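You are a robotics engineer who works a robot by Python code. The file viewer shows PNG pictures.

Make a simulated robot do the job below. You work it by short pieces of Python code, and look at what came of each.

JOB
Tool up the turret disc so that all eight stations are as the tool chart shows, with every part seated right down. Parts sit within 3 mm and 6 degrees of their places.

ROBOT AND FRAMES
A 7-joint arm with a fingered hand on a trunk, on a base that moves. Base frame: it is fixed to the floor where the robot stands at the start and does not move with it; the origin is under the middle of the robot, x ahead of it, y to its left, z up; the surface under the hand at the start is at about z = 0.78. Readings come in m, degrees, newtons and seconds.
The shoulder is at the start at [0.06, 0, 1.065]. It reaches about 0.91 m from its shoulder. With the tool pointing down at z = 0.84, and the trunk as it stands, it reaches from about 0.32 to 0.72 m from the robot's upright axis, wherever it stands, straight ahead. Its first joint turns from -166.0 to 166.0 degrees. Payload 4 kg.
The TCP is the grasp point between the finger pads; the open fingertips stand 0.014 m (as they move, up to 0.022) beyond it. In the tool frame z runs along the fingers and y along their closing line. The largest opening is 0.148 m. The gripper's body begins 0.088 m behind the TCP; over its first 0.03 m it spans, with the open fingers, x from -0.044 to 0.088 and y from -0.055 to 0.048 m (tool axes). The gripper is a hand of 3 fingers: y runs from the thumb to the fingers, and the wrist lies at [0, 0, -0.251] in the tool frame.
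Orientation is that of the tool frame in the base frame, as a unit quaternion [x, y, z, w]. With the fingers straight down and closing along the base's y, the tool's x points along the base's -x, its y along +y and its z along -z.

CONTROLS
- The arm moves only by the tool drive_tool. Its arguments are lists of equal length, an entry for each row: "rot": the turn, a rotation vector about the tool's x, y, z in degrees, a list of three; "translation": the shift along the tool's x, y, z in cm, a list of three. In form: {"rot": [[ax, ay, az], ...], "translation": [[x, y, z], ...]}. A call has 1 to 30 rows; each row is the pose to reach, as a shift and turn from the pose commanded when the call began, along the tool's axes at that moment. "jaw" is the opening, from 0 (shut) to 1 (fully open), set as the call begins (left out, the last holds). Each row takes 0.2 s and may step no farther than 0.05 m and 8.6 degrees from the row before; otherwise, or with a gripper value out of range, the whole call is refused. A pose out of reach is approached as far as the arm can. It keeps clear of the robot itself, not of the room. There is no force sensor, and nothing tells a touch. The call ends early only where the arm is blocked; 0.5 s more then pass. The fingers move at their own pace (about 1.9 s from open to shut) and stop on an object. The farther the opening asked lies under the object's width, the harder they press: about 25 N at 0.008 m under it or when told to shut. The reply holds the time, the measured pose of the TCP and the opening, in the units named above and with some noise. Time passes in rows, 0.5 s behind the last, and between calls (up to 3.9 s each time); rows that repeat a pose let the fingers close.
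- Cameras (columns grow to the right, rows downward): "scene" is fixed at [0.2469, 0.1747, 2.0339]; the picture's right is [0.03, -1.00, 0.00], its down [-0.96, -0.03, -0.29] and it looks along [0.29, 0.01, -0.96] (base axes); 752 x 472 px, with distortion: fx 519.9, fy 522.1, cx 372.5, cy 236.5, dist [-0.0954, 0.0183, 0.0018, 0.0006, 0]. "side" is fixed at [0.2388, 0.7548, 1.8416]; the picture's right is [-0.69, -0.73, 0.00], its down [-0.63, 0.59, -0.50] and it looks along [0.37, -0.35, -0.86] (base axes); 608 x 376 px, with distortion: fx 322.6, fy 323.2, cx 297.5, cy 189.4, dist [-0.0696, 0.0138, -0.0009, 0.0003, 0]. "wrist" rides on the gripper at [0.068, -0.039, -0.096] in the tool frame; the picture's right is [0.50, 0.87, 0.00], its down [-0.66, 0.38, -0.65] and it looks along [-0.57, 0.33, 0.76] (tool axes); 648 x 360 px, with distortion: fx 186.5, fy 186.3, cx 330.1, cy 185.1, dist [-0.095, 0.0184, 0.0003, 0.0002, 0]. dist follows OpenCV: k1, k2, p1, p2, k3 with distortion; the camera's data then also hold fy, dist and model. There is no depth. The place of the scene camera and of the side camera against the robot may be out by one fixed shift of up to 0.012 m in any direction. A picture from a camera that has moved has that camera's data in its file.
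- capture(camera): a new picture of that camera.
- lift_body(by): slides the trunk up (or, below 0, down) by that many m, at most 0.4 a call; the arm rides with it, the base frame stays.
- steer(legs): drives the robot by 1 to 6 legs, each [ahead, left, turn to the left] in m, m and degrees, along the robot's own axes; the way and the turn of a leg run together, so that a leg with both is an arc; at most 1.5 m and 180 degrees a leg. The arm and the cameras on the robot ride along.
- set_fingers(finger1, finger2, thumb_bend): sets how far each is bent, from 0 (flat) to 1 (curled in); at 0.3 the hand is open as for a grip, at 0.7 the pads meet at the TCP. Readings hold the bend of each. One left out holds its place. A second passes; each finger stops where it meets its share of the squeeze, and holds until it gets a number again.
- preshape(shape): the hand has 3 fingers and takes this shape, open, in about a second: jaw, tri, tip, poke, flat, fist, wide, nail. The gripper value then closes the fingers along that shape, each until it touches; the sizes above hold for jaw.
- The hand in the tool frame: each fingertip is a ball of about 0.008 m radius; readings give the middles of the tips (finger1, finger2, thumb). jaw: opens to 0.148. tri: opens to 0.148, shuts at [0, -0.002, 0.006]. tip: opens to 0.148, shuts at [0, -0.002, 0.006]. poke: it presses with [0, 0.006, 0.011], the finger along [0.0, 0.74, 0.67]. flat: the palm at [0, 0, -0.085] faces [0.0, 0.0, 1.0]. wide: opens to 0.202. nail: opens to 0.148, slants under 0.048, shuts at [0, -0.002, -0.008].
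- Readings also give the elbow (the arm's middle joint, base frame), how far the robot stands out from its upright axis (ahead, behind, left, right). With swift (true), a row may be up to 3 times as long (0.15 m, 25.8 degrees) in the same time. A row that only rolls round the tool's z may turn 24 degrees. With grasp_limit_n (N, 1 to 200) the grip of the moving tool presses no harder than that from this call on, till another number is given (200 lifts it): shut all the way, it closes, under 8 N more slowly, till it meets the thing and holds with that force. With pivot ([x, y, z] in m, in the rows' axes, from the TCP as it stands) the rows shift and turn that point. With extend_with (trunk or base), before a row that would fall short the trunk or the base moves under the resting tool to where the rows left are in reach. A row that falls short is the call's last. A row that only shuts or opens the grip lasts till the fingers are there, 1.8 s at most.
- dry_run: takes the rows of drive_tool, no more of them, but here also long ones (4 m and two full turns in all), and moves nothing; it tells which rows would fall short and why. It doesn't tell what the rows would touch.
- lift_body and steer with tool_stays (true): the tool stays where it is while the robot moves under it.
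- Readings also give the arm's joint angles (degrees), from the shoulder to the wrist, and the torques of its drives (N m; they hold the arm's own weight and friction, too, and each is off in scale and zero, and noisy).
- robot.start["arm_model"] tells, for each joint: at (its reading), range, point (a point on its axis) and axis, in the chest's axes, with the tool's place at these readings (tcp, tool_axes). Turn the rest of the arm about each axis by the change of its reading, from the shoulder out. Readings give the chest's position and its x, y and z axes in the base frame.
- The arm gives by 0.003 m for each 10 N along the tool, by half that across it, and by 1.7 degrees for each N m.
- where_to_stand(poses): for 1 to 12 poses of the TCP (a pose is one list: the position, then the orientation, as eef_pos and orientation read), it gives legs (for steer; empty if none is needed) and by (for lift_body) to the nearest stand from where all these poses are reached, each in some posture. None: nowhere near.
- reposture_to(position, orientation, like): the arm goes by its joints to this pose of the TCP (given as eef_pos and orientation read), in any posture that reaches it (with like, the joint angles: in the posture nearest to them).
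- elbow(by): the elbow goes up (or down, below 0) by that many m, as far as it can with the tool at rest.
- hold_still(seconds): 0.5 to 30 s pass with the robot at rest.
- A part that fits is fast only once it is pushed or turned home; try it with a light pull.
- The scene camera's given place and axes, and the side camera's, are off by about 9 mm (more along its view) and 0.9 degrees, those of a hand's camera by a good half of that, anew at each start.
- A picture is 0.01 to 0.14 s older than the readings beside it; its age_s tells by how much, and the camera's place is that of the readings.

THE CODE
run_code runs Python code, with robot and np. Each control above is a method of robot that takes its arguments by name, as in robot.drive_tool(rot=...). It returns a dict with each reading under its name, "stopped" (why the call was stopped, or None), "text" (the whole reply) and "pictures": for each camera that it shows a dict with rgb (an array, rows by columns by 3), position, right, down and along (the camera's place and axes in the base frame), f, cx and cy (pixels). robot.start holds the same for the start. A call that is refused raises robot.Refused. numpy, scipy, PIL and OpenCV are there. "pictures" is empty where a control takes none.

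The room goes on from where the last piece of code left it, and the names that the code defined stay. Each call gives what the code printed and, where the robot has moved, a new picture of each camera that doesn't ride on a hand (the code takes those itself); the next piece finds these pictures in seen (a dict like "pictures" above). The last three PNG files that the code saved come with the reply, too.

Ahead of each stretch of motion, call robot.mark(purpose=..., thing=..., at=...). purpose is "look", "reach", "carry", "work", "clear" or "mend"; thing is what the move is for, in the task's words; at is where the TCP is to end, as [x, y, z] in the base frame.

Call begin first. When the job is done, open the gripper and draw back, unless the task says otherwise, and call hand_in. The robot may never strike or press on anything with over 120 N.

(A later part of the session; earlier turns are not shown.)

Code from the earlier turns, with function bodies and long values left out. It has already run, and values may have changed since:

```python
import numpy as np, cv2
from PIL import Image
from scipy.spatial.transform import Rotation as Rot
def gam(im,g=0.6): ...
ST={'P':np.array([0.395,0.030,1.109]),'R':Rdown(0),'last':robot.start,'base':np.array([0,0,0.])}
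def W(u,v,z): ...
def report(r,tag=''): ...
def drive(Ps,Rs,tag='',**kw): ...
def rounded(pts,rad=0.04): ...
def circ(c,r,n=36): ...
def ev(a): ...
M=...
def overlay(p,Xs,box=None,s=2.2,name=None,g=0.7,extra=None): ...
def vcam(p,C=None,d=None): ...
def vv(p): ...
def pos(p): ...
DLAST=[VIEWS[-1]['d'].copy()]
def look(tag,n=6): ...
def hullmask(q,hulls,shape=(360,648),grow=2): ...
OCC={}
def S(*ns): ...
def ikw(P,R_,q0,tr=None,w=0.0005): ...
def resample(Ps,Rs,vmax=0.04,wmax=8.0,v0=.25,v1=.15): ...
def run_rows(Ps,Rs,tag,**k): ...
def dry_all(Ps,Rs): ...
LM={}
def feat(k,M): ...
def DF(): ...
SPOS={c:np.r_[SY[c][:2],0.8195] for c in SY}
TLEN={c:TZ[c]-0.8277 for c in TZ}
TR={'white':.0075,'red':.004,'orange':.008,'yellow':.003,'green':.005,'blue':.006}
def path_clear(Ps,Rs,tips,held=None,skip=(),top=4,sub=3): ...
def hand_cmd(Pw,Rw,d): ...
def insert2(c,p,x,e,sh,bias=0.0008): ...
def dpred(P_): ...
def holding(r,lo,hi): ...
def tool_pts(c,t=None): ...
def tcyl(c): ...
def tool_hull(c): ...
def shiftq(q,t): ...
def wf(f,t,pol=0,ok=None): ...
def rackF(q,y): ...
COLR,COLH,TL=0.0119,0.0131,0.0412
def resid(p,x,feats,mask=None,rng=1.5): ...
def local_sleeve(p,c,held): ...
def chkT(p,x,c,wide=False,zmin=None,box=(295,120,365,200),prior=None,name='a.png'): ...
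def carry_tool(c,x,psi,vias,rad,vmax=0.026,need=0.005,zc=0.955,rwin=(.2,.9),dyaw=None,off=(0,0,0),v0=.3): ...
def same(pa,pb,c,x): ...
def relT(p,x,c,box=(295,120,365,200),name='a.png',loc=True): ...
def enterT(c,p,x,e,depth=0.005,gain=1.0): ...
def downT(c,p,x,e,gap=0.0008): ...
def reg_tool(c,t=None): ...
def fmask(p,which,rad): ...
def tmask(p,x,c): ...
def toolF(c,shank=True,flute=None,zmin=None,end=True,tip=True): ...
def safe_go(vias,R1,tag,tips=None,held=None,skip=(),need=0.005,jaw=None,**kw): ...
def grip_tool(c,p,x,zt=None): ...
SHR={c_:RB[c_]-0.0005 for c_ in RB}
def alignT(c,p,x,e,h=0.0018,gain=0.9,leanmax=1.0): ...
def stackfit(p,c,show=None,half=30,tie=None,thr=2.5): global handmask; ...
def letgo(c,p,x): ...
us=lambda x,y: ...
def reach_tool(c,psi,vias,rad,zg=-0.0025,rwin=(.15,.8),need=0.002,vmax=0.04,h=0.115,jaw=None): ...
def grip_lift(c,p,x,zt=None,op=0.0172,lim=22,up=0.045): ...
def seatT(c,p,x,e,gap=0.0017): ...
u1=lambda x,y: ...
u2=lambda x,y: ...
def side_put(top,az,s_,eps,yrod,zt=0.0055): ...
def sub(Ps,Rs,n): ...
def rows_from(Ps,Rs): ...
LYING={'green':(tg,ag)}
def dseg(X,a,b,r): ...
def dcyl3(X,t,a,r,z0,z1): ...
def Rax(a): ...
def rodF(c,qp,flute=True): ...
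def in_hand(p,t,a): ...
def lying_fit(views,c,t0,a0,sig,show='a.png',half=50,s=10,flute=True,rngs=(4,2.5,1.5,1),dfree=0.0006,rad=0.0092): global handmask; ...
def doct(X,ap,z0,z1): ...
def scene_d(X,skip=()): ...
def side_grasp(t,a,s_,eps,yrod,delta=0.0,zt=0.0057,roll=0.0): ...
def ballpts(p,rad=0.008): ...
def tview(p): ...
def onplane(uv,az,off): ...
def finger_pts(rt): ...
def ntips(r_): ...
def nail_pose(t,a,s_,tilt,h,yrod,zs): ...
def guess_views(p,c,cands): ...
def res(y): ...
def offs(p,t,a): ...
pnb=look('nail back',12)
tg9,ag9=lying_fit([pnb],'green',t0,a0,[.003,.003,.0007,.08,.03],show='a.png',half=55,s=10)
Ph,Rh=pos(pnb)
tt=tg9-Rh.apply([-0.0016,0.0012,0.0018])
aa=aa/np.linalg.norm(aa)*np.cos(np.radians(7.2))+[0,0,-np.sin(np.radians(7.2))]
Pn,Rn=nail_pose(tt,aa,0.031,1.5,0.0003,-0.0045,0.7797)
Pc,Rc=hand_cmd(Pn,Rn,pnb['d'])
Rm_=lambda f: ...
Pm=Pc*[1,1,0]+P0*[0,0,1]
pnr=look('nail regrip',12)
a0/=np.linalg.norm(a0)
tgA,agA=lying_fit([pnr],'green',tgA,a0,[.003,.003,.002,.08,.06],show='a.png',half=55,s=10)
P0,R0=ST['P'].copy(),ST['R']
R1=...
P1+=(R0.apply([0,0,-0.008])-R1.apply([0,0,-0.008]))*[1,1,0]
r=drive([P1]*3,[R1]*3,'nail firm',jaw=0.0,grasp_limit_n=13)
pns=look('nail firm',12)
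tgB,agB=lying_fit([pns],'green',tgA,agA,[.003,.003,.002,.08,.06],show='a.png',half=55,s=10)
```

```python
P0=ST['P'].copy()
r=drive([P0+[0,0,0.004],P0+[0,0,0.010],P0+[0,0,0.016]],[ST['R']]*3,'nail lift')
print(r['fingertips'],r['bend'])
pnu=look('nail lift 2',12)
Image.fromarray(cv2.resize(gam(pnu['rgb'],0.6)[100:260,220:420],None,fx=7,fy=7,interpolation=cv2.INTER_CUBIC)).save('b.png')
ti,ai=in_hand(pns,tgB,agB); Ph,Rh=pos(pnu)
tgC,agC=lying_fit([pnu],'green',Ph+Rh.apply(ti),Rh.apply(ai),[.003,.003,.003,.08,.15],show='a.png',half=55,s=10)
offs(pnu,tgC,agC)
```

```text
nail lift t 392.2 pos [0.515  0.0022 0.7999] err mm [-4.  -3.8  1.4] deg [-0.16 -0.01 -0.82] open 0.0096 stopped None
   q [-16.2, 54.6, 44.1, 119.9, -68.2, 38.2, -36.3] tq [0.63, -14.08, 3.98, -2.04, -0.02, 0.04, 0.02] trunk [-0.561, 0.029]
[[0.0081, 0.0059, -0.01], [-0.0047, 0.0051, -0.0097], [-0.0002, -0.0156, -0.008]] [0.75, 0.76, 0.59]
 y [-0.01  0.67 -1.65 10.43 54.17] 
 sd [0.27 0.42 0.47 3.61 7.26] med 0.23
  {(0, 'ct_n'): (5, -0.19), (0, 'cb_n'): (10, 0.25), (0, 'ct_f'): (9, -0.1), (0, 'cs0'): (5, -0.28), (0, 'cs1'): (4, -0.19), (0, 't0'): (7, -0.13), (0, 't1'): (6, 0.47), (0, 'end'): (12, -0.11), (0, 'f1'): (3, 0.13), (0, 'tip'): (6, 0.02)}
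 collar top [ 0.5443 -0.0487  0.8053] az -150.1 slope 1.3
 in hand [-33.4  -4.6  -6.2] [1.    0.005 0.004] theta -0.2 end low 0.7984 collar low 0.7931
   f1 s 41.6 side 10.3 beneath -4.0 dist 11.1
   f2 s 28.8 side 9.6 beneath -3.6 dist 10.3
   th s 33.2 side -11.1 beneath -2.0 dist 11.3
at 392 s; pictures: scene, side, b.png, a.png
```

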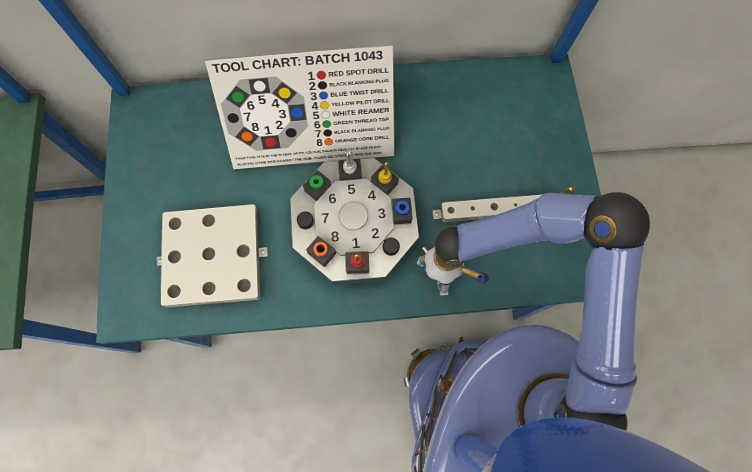

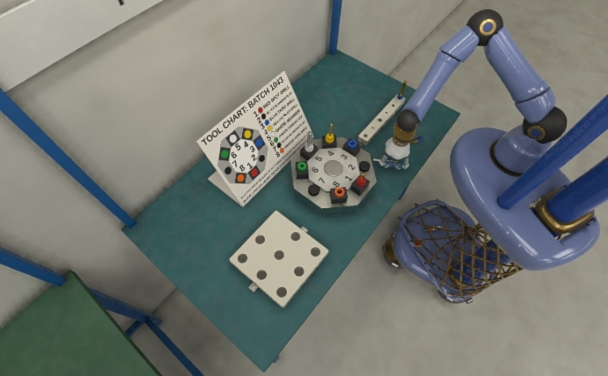

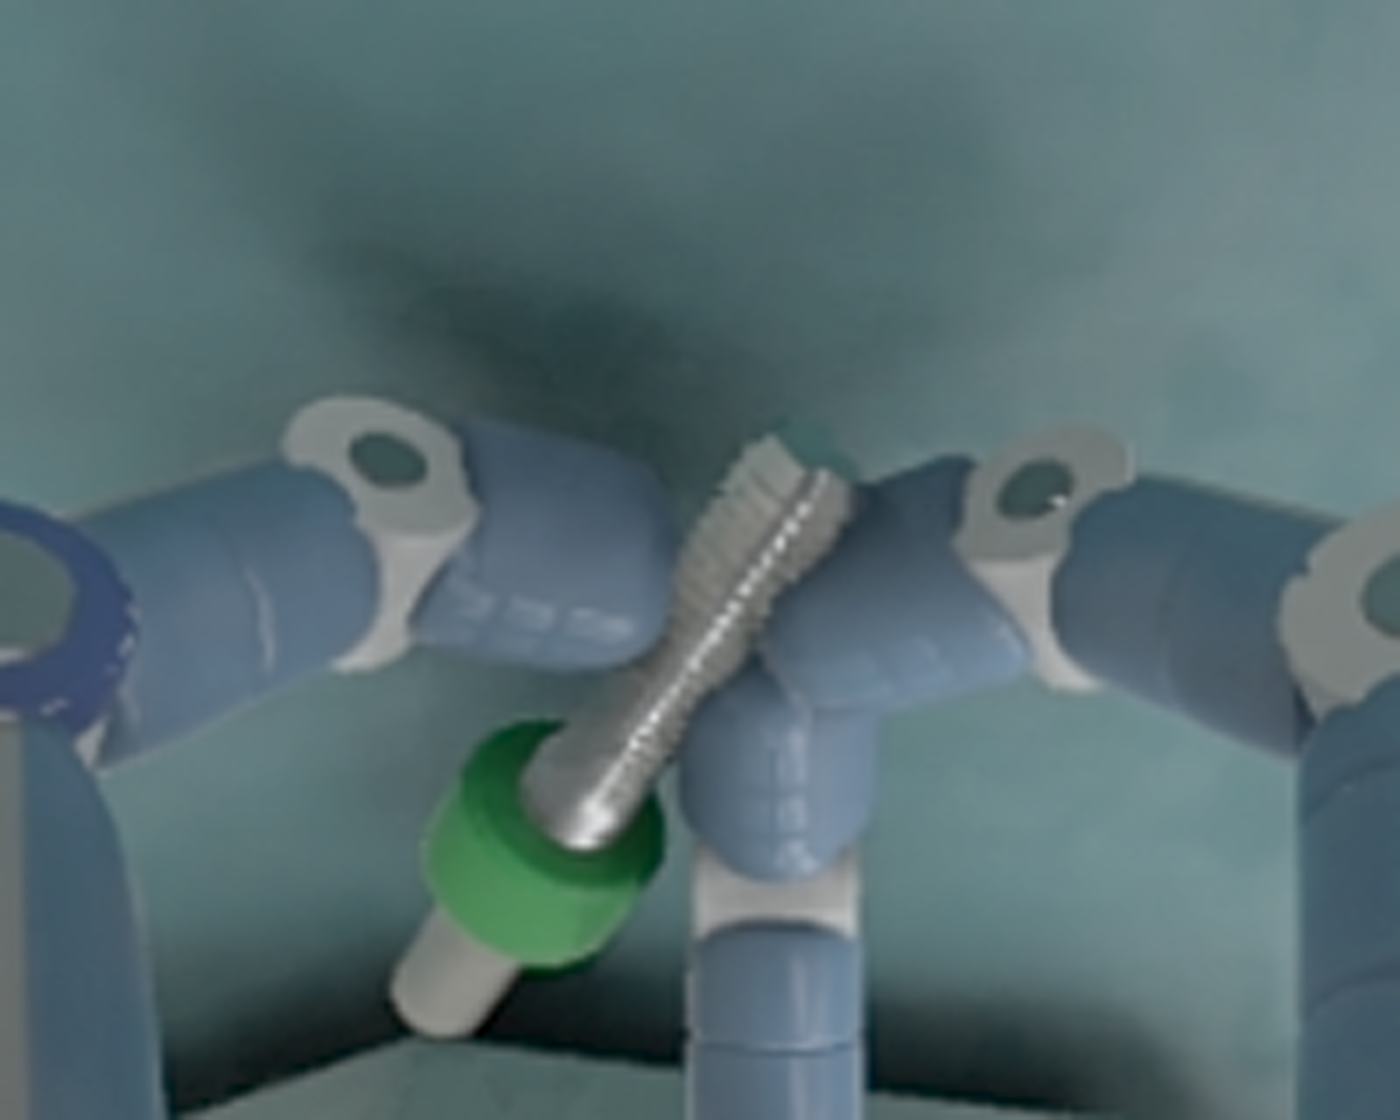

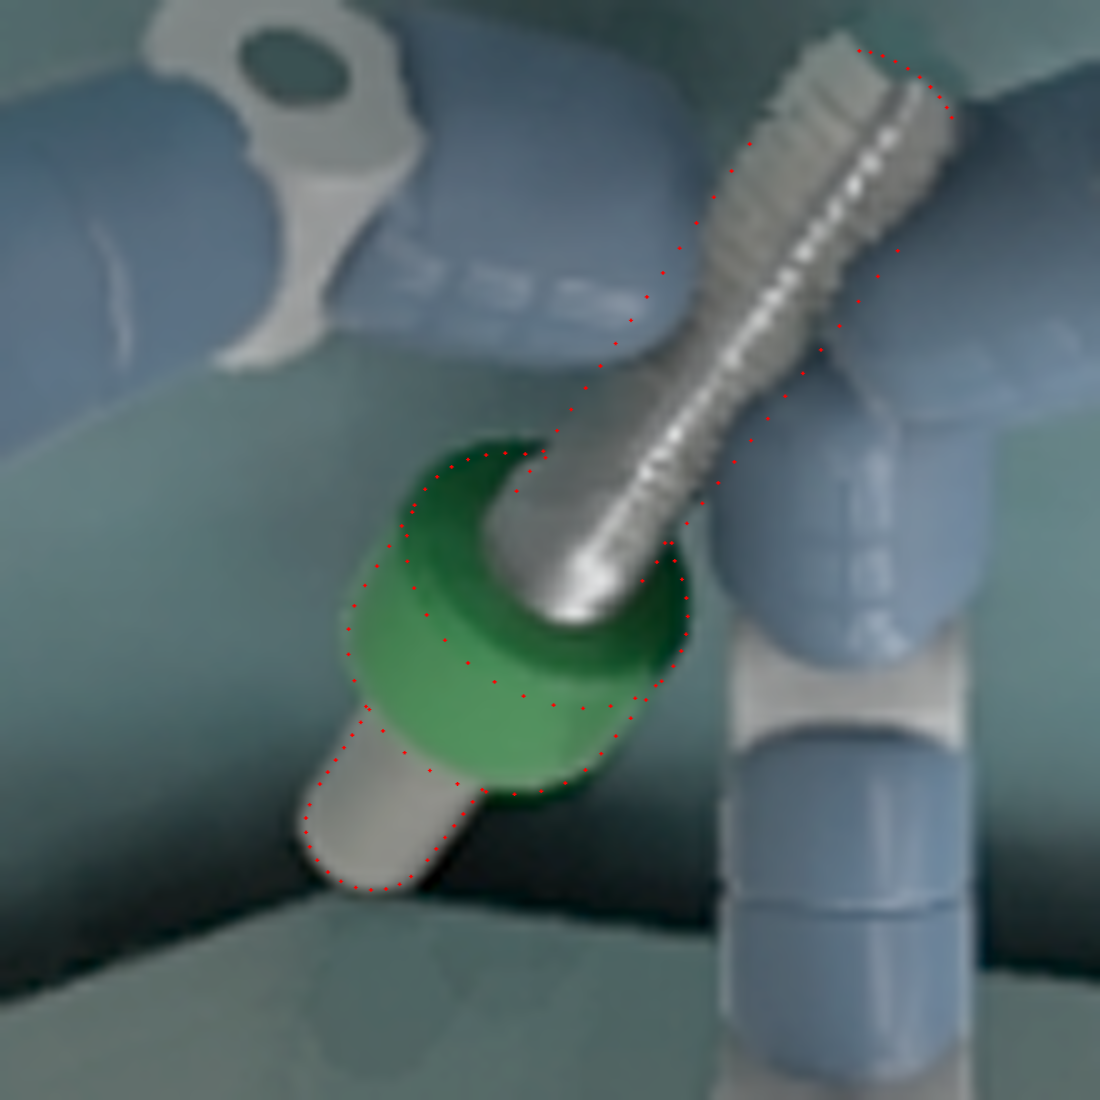

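```python
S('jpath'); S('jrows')
TI=np.array([-0.0322,-0.0055,-0.0075]); AI=np.array([1,0.005,-0.0]); AI/=np.linalg.norm(AI)
def held_rod(c,ti,ai):
    R_=Rax(ai); pts=[]
    for r_,s1 in ((TR[c],TLEN[c]),(COLR,0),(COLR,-COLH),(SHR[c],-TL),(TR[c],TLEN[c]/2)): pts+=list(ti+R_.apply(circ([0,0,s1],r_,10)[0]))
    return np.array(pts)
def side_hand(end,az,ti,ai,lean=np.zeros(3)):
    """hand pose that stands the held rod upright with its shank end at end, fingers along table angle az"""
    n=ev(M['dth']+az); R0=Rot.from_matrix(np.c_[[0,0,1.],np.cross(n,[0,0,1.]),n])
    a=R0.apply(ai); v=np.cross(a,[0,0,1.]); R_=Rot.from_rotvec(lean)*Rot.from_rotvec(v/max(np.linalg.norm(v),1e-9)*np.arcsin(np.linalg.norm(v)))*R0
    return end-R_.apply(ti-TL*ai),R_
LY_keep=dict(LYING); LYING.pop('green',None)
Pw,Rw=side_hand(SPOS['green']+[0,0,0.014],45,TI,AI)
Pe,Re=hand_cmd(Pw,Rw,dpred(Pw)); print(Pe,dpred(Pw))
def turn_path(vias,R1,yaw,wy=(0,1),wp=(0,1),rad=0.05,n=300):
    c=rounded([ST['P']]+list(vias),rad); s=np.r_[0,np.cumsum(np.linalg.norm(np.diff(c,axis=0),axis=1))]
    R0=ST['R']; rest=(R0.inv()*Rot.from_euler('z',yaw,degrees=True).inv()*R1).as_rotvec()
    def sm(f,w): g=np.clip((f-w[0])/(w[1]-w[0]),0,1); return 0.5*g+0.5*g*g*(3-2*g)
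    f=np.arange(1,n+1)/n
    Ps=[np.array([np.interp(x*s[-1],s,c[:,k]) for k in range(3)]) for x in f]
    Rs=[Rot.from_euler('z',yaw*sm(x,wy),degrees=True)*R0*Rot.from_rotvec(rest*sm(x,wp)) for x in f]
    return Ps,Rs,np.degrees(rest)
xa=ST['R'].apply([1,0,0]); za=Re.apply([0,0,1]); yaw=(np.degrees(np.arctan2(za[1],za[0])-np.arctan2(xa[1],xa[0]))+360)%360-360; print('yaw',yaw)
def simq(Ps,Rs,q0=None,tr=None):
    q=np.array(ST['last']['joint angles'] if q0 is None else q0,float); Q=[]
    for a,b in zip(Ps,Rs):
        o=ikw(a,b,q,tr); q=o[0] if isinstance(o,tuple) else o; Q.append(q)
    return np.array(Q)
vias=[W(.52,-.05,.93),W(.60,.075,1.0),Pe+[0,0,0.03]-0.02*za,Pe]
for wy,wp in (((0.03,.8),(0.03,.85)),((0.03,.7),(.3,.88)),((.15,.85),(0.03,.5))):
    Ps,Rs,rest=turn_path(vias,Re,yaw,wy,wp); Ps,Rs=resample(Ps,Rs,vmax=0.014,wmax=5.5)
    print(wy,wp,len(Ps),rest.round(1),dry_all(Ps,Rs)); Q=simq(Ps,Rs); print(Q[::6].round(0)); print(' max step',np.abs(np.diff(Q,axis=0)).max(0).round(1))
    path_clear([a+dpred(a)[:3] for a in Ps],Rs,ST['last']['fingertips'],held_rod('green',TI,AI),top=6)
```

```text
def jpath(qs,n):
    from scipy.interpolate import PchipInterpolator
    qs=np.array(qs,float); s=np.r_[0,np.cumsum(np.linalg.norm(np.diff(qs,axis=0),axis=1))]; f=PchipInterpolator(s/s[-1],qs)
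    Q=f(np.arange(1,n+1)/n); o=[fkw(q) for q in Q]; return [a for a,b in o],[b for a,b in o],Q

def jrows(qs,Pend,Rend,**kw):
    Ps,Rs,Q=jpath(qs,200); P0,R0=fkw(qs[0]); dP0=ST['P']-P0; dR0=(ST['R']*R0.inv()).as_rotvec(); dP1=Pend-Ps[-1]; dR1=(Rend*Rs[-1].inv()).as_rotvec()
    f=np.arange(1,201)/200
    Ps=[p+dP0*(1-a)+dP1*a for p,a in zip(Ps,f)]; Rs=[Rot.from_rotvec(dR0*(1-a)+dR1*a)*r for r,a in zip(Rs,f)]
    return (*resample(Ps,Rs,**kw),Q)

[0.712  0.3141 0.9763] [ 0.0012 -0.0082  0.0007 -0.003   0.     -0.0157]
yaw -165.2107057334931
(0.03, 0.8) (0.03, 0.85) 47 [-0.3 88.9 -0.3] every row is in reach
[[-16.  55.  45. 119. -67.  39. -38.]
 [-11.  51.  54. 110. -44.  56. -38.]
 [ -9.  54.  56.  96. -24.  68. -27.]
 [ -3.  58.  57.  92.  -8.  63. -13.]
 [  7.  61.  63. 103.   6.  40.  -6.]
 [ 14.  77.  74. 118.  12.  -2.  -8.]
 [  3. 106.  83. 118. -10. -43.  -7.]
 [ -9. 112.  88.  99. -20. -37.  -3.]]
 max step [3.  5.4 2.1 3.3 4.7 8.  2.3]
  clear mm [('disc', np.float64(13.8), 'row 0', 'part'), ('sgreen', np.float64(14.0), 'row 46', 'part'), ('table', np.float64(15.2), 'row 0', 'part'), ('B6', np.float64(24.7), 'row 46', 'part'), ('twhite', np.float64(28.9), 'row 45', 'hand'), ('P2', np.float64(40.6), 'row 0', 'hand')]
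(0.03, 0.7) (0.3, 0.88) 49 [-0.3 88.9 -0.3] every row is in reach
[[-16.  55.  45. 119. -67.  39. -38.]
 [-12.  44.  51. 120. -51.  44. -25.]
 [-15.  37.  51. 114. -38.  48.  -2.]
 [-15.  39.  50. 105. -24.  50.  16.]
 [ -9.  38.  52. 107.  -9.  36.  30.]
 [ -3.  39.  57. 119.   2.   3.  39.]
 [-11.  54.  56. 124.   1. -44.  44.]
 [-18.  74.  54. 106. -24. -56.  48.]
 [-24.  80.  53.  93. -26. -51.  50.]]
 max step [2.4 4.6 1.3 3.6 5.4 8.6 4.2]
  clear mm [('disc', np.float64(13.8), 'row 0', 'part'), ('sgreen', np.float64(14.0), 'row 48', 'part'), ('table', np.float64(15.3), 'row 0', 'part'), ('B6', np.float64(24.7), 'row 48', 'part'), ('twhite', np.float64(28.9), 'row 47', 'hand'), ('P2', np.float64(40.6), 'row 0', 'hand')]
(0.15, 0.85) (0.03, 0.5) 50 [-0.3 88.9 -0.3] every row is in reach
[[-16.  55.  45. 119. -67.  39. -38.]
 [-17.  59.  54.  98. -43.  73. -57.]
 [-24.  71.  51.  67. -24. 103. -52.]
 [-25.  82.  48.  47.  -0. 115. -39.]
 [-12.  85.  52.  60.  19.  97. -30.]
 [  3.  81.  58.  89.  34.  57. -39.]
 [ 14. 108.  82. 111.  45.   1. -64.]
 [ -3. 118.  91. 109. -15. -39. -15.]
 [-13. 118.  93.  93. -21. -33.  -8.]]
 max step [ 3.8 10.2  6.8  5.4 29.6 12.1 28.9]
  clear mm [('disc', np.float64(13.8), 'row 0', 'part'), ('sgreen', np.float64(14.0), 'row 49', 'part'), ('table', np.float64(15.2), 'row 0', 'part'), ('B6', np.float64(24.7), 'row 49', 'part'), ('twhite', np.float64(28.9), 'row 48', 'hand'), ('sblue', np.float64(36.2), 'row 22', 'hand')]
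at 392 s; pictures: scene, side
```

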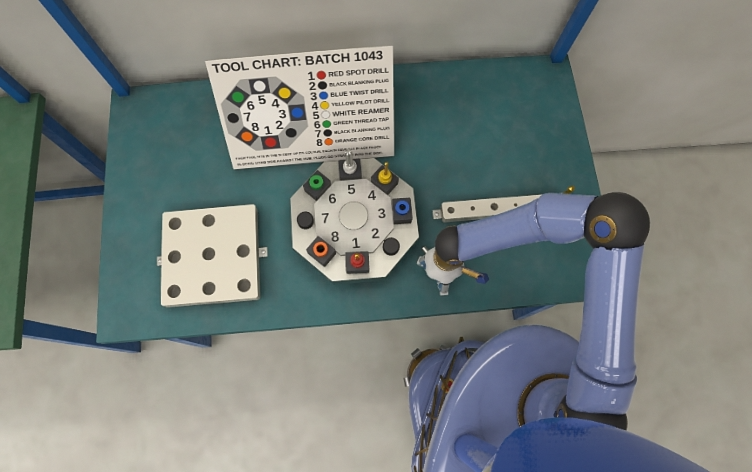

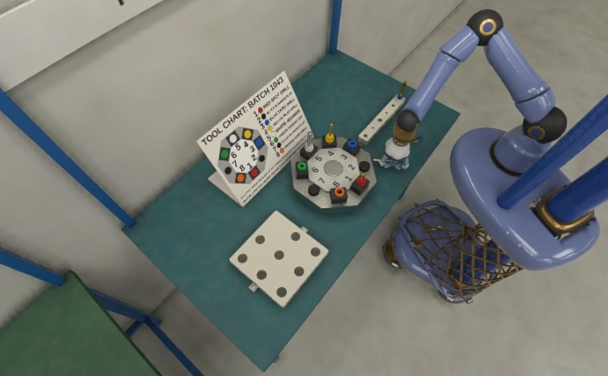

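```python
r=robot.hold_still(seconds=3.0); report(r,'still'); print(r['fingertips'],r['bend'])
pnv=look('nail lift 2 still',12)
tgD,agD=lying_fit([pnv],'green',tgC,agC,[.003,.003,.003,.08,.15],show='a.png',half=55,s=10)
offs(pnv,tgD,agD)
def flow(p,q,box):
    x0,y0,x1,y1=box; a=p['rgb'].astype(np.float32).mean(2); b=q['rgb'].astype(np.float32).mean(2)
    wm=np.eye(2,3,dtype=np.float32); wm[:,2]=[x0,y0]
    try: cc,wm=cv2.findTransformECC(a[y0:y1,x0:x1],b,wm,cv2.MOTION_TRANSLATION,(3,100,1e-5),None,1)
    except Exception as ex: return None
    return np.round(wm[:,2]-[x0,y0],2),round(cc,3)
print('shank end',flow(pnu,pnv,(272,232,294,251)),'collar',flow(pnu,pnv,(278,200,312,235)),'tip',flow(pnu,pnv,(320,158,344,176)),'thumb',flow(pnu,pnv,(258,152,312,198)))
```

```text
still t 395.2 pos [0.5151 0.0026 0.7995] err mm [-3.9 -3.4  1. ] deg [-0.16 -0.01 -0.82] open 0.0096 stopped None
   q [-16.2, 54.6, 44.1, 119.8, -68.2, 38.2, -36.4] tq [0.44, -14.71, 3.88, -1.74, -0.04, -0.02, 0.04] trunk [-0.561, 0.029]
[[0.0081, 0.0059, -0.01], [-0.0047, 0.0051, -0.0097], [-0.0002, -0.0156, -0.008]] [0.75, 0.76, 0.59]
 y [ 0.08  0.16 -0.15 -2.07  4.63] 
 sd [0.26 0.42 0.46 3.97 7.01] med 0.27
  {(0, 'ct_n'): (6, -0.05), (0, 'cb_n'): (9, 0.23), (0, 'ct_f'): (10, -0.19), (0, 'cs0'): (5, -0.26), (0, 'cs1'): (4, -0.28), (0, 't0'): (7, -0.24), (0, 't1'): (7, 0.51), (0, 'end'): (12, -0.08), (0, 'f1'): (3, 0.28), (0, 'tip'): (7, 0.1)}
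 collar top [ 0.5444 -0.0486  0.8051] az -150.2 slope 1.5
 in hand [-33.6  -4.6  -6. ] [ 1.     0.007 -0.   ] theta 0.0 end low 0.7980 collar low 0.7929
   f1 s 41.8 side 10.2 beneath -4.0 dist 10.9
   f2 s 29.0 side 9.5 beneath -3.7 dist 10.2
   th s 33.3 side -11.3 beneath -2.0 dist 11.4
shank end (array([ 0.05, -0.18]), 0.995) collar (array([-0.01, -0.02]), 0.996) tip (array([0.06, 0.09]), 0.994) thumb (array([-0.01,  0.  ]), 0.999)
at 395 s; pictures: scene, side, a.png
```

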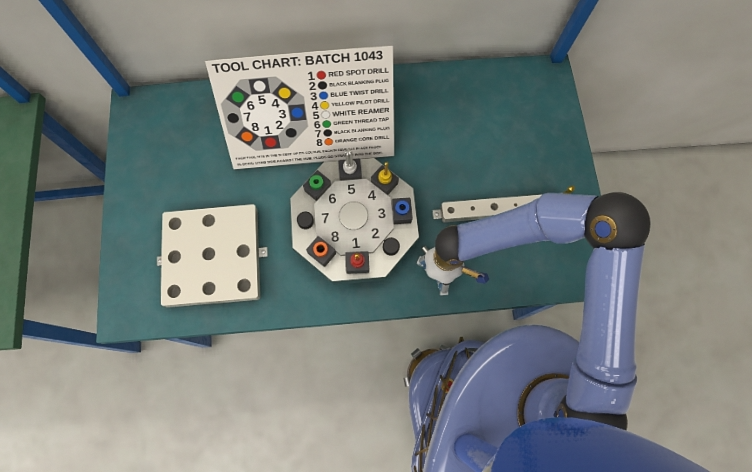

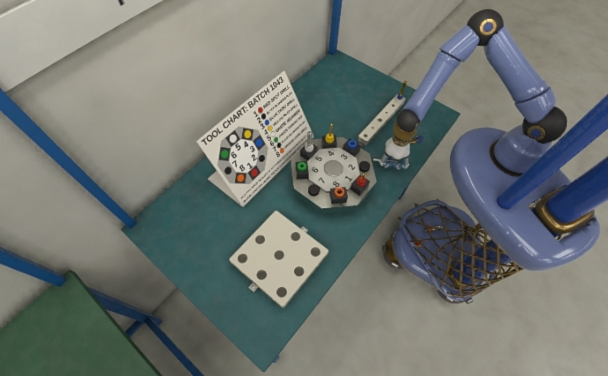

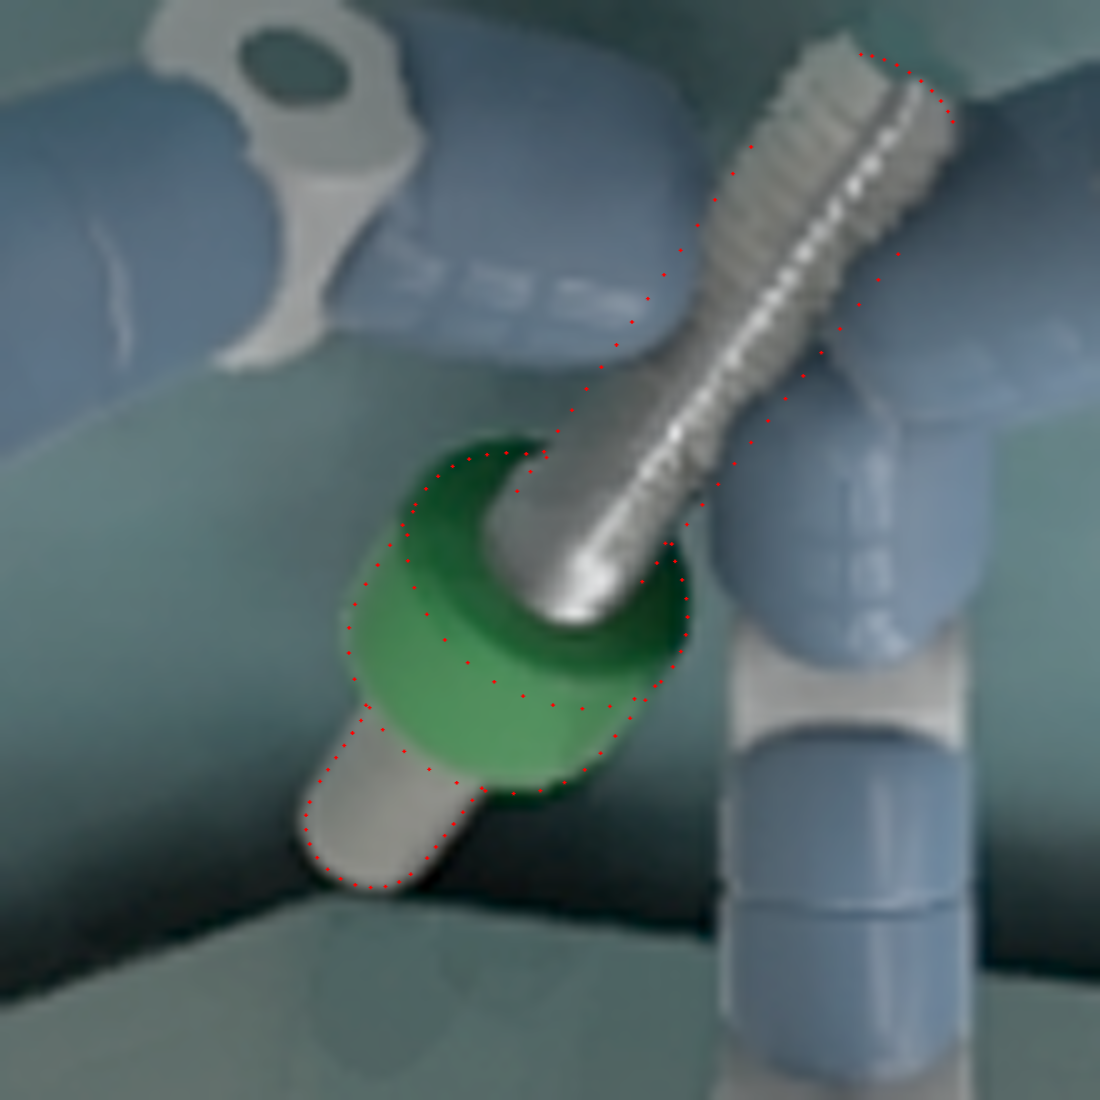

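```python
Ps,Rs,rest=turn_path(vias,Re,yaw,(0.03,.7),(.25,.88)); Ps,Rs=resample(Ps,Rs,vmax=0.014,wmax=5.5)
print(len(Ps),dry_all(Ps,Rs))
robot.mark(purpose='carry',thing='green thread tap to station 6',at=list(map(float,Pw-[0,0,0.027])))
n1=26
r=drive(Ps[:n1],Rs[:n1],'carry green 1'); print(r['fingertips'],r['elbow'])
rest_rows=(Ps[n1:],Rs[n1:])
pc1=look('carry green 1',6)
Image.fromarray(cv2.resize(gam(pc1['rgb'],0.7),None,fx=2.2,fy=2.2,interpolation=cv2.INTER_CUBIC)).save('b.png')
print('collar',flow(pnv,pc1,(286,205,308,228)))
Q=simq(*rest_rows); print(Q[::4].round(0))
```

```text
49 every row is in reach
carry green 1 t 400.8 pos [0.5714 0.115  0.9837] err mm [-0.6 -3.5 -0.1] deg [-0.13  0.38 -0.9 ] open 0.0094 stopped None
   q [-2.3, 40.5, 55.8, 110.8, -3.4, 29.8, 25.1] tq [0.79, -12.89, 4.51, -4.05, 0.34, -0.42, 0.04] trunk [-0.561, 0.029]
[[0.0081, 0.0059, -0.01], [-0.0047, 0.0051, -0.0097], [-0.0002, -0.0156, -0.008]] [0.4367, -0.2482, 1.3711]
collar (array([-4.23, -2.5 ]), 0.718)
[[ -1.  41.  57. 112.  -1.  25.  26.]
 [  1.  44.  61. 121.   5.  -1.  32.]
 [ -4.  53.  62. 126.   6. -33.  36.]
 [-10.  68.  60. 119. -10. -51.  38.]
 [-15.  79.  59. 106. -24. -54.  41.]
 [-21.  83.  59.  95. -26. -50.  43.]]
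at 401 s; pictures: scene, side, b.png
```

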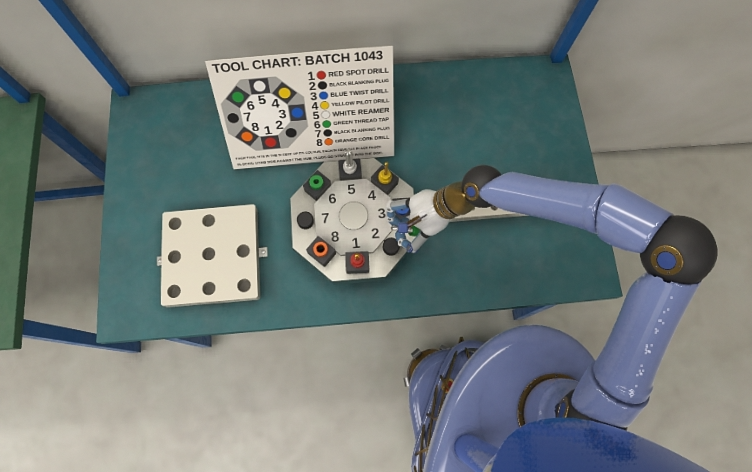

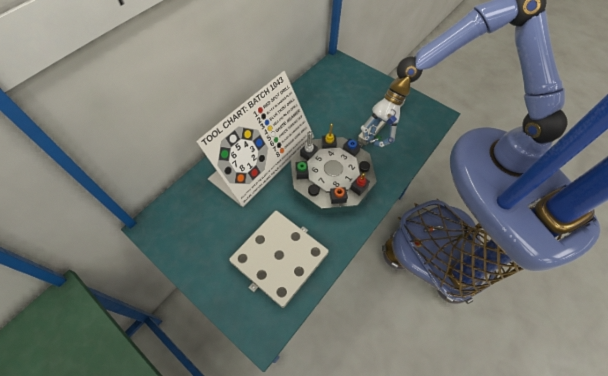

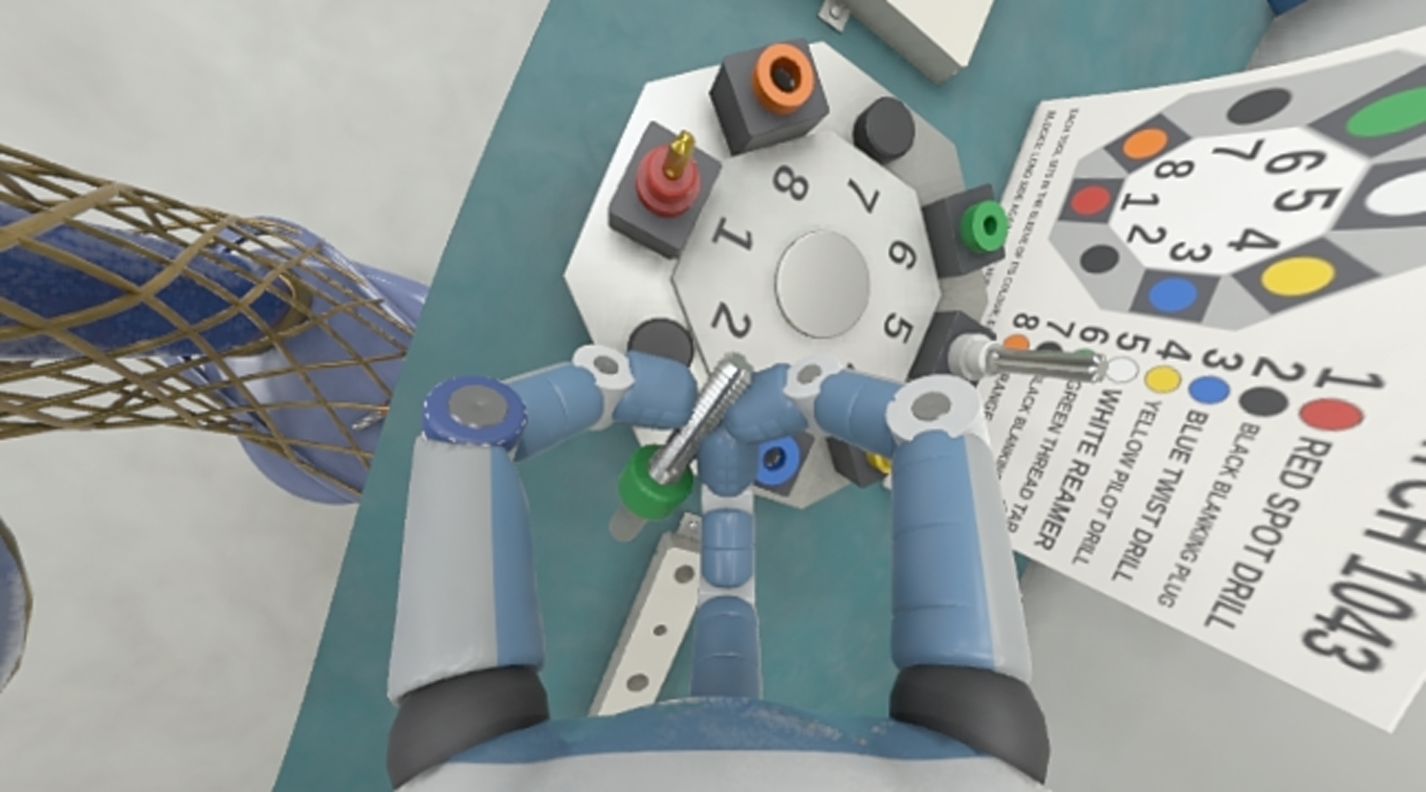

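```python
ti,ai=in_hand(pnv,tgD,agD); Ph,Rh=pos(pc1)
tE,aE=lying_fit([pc1],'green',Ph+Rh.apply(ti),Rh.apply(ai),[.003,.003,.003,.08,.08],show='a.png',half=55,s=10)
offs(pc1,tE,aE)
a=cv2.resize(gam(pnv['rgb'],0.6)[150:260,260:360],None,fx=8,fy=8,interpolation=cv2.INTER_CUBIC); b=cv2.resize(gam(pc1['rgb'],0.7)[150:260,260:360],None,fx=8,fy=8,interpolation=cv2.INTER_CUBIC)
Image.fromarray(np.hstack([a,b])).save('b.png')
```

```text
y [-1.05  2.32  1.74  7.29 -4.55] 
 sd [0.17 0.12 0.59 3.93 7.03] med 0.20
  {(0, 'ct_n'): (3, -0.44), (0, 'cb_n'): (14, 0.06), (0, 'ct_f'): (12, 0.04), (0, 'cs0'): (5, -0.07), (0, 'cs1'): (5, -0.08), (0, 't0'): (6, -0.17), (0, 't1'): (6, 0.41), (0, 'end'): (12, 0.0), (0, 'f0'): (3, 0.29), (0, 'f1'): (2, -0.24), (0, 'tip'): (10, -0.02)}
 collar top [0.5733 0.0147 0.9735] az 88.4 slope 33.3
 in hand [-30.6  -5.4  -6.1] [ 1.    -0.     0.004] theta -0.2 end low 0.9458 collar low 0.9563
   f1 s 38.7 side 11.3 beneath -4.0 dist 12.0
   f2 s 25.9 side 10.5 beneath -3.7 dist 11.1
   th s 30.4 side -10.2 beneath -2.0 dist 10.4
at 401 s; pictures: a.png, b.png
```

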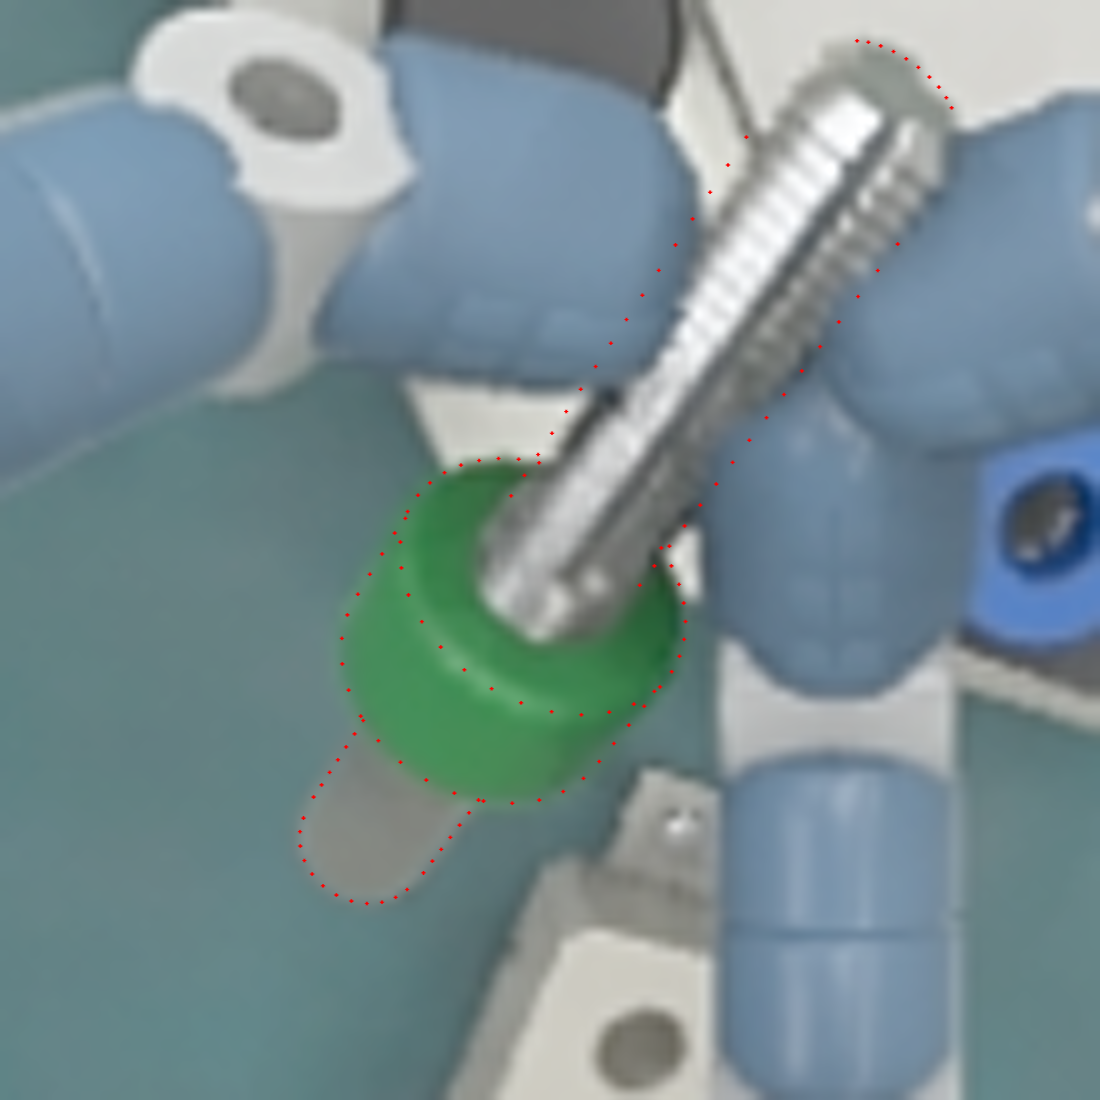

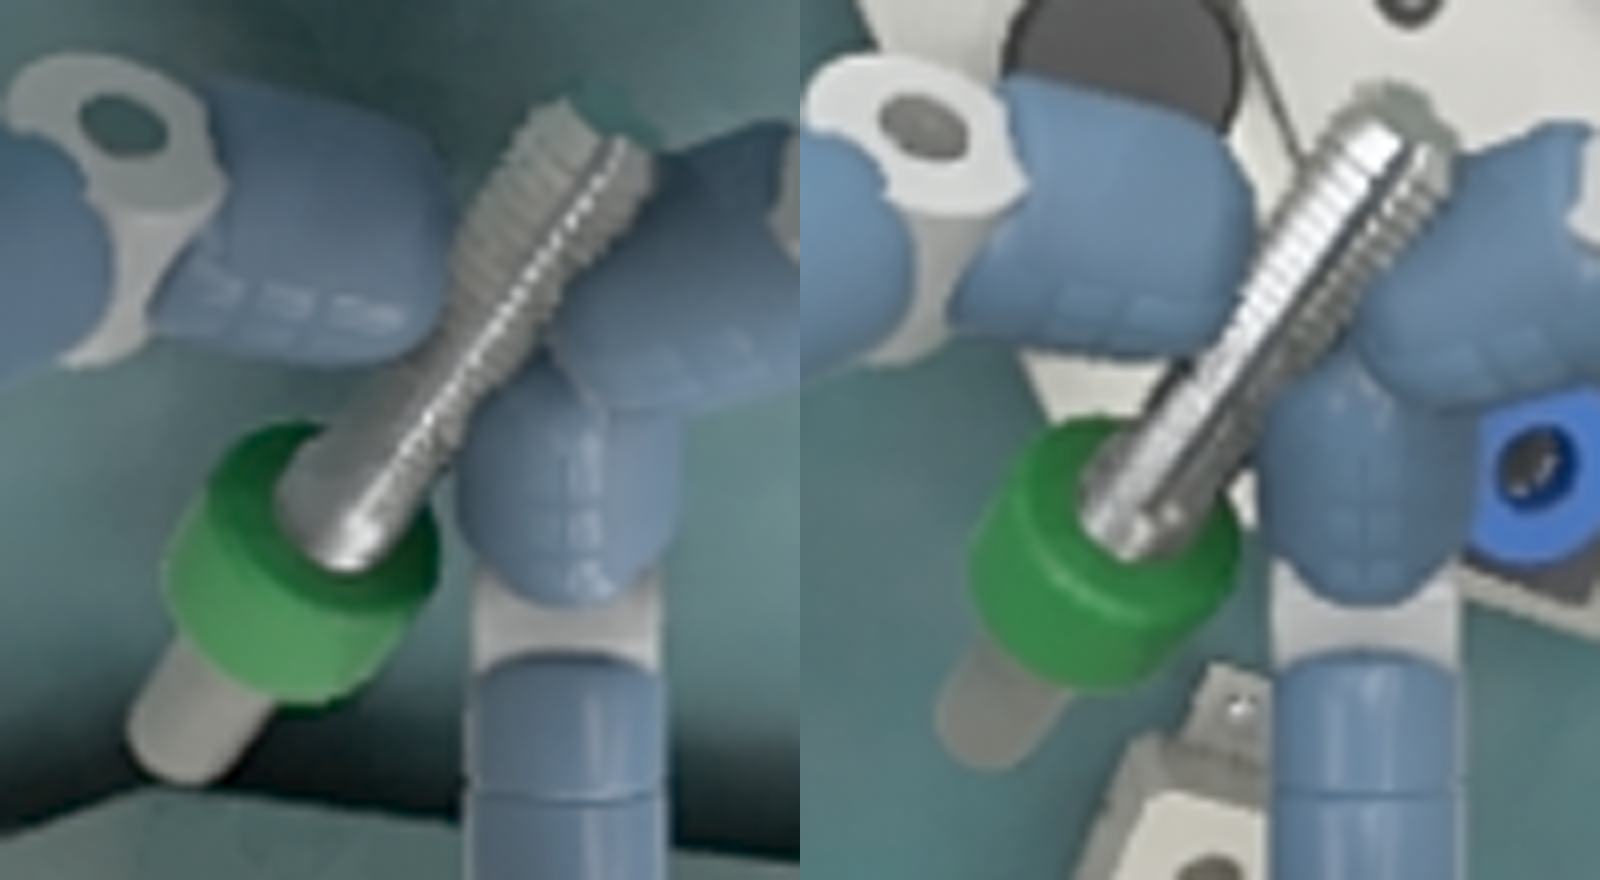

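```python
TI,AI=in_hand(pc1,tE,aE)
Ps2,Rs2=resample(*rest_rows,vmax=0.014,wmax=5.0); print(len(Ps2),dry_all(Ps2,Rs2))
path_clear([a+dpred(a)[:3] for a in Ps2],Rs2,ST['last']['fingertips'],held_rod('green',TI,AI),top=5)
r=run_rows(Ps2,Rs2,'over 6t side'); print(r['fingertips'],r['elbow'])
pc2=look('over 6t side',14)
Image.fromarray(cv2.resize(gam(pc2['rgb'],0.7),None,fx=2.4,fy=2.4,interpolation=cv2.INTER_CUBIC)).save('b.png')
```

```text
25 every row is in reach
  clear mm [('sgreen', np.float64(15.5), 'row 24', 'part'), ('B6', np.float64(26.2), 'row 24', 'part'), ('twhite', np.float64(28.9), 'row 23', 'hand'), ('swhite', np.float64(41.2), 'row 24', 'hand'), ('B5', np.float64(42.4), 'row 24', 'hand')]
over 6t side t 406.1 pos [0.7156 0.3088 0.975 ] err mm [ 3.6 -5.3 -1.3] deg [-0.29  0.08 -0.76] open 0.0093 stopped None
   q [-20.9, 83.8, 58.5, 93.5, -26.3, -49.6, 43.2] tq [0.56, -17.97, 7.47, -1.08, -0.75, -1.04, 0.06] trunk [-0.561, 0.029]
[[0.0081, 0.0059, -0.01], [-0.0047, 0.0051, -0.0097], [-0.0002, -0.0156, -0.008]] [0.5371, -0.1712, 1.142]
at 406 s; pictures: scene, side, b.png
```

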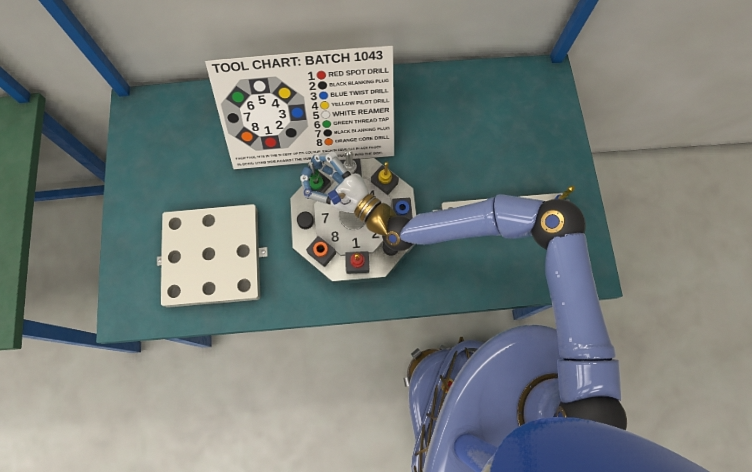

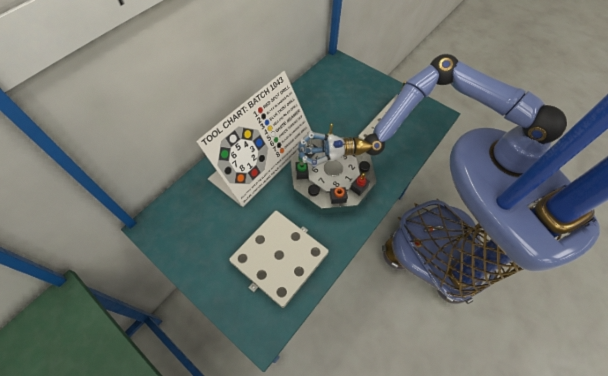

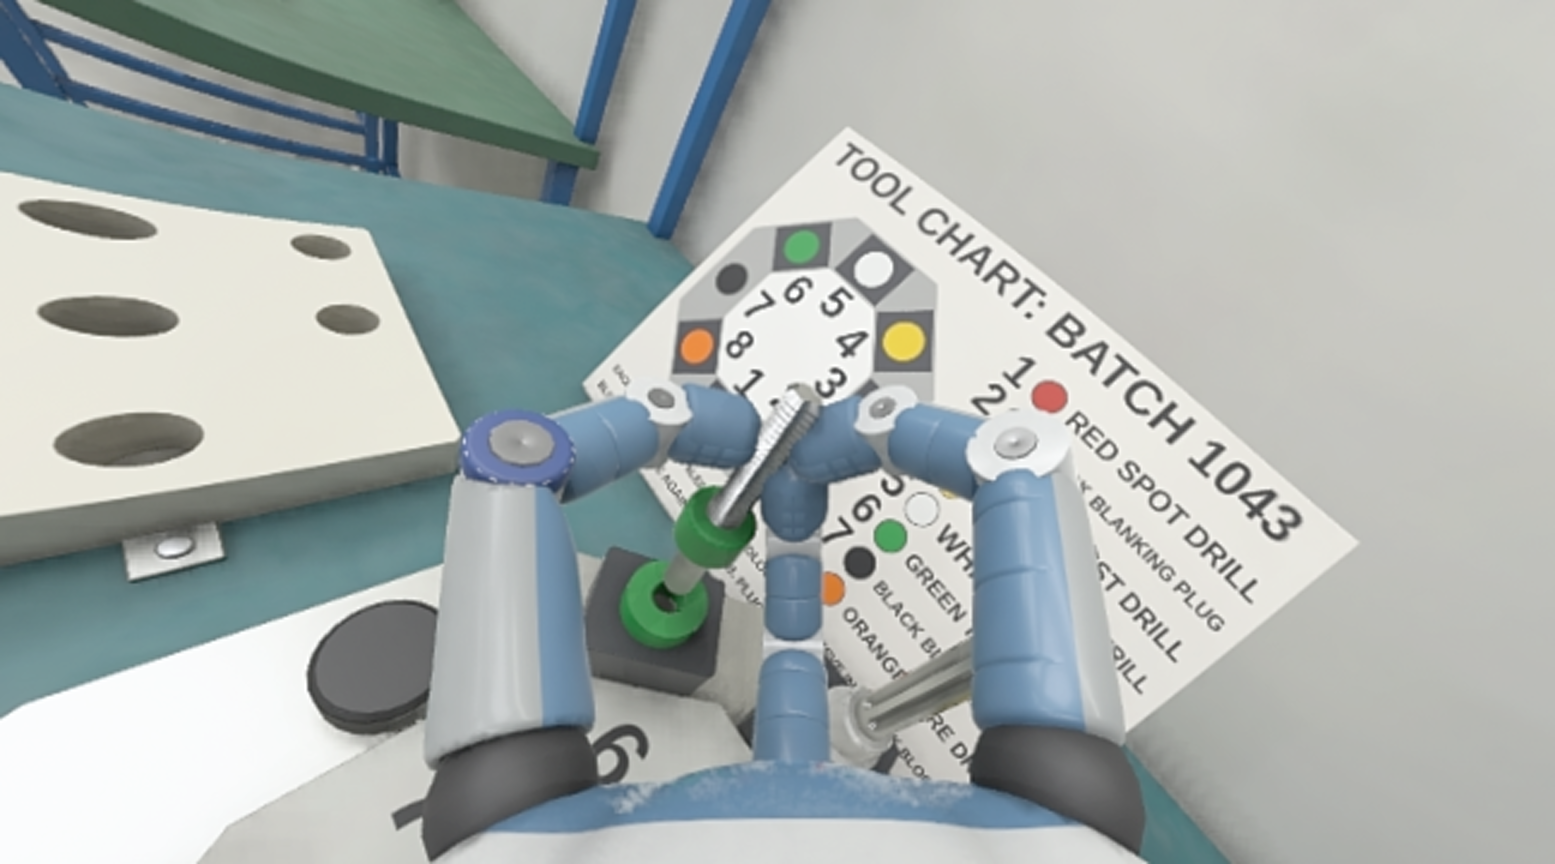

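```python
print(list(LM.keys()),list(OCC.keys()),DF()); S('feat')
DLAST[0]=np.r_[0.0036,-0.0060,-0.0005,np.radians([-0.29,0.08,-0.8])]; pc2['d']=DLAST[0].copy()
def rod_hull(c,t,a): R_=Rax(a) if abs(a[2])<0.999999 else Rot.identity(); return [t+R_.apply(h) for h in tool_hull(c)]
Ph,Rh=pos(pc2)
hm=hullmask(vcam(pc2),rod_hull('green',Ph+Rh.apply(TI),Rh.apply(AI)),grow=2)
overlay(vv(pc2),[feat(k,M)[0] for k in DF()],name='a.png',box=(0,60,480,360),s=3.2)
```

```text
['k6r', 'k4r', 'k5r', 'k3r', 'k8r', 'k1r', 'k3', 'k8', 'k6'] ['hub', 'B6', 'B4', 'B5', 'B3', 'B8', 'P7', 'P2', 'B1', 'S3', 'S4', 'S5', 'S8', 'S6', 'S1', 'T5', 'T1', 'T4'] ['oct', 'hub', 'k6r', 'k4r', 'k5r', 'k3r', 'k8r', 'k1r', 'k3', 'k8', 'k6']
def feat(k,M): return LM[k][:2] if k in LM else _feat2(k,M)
at 406 s; pictures: a.png
```

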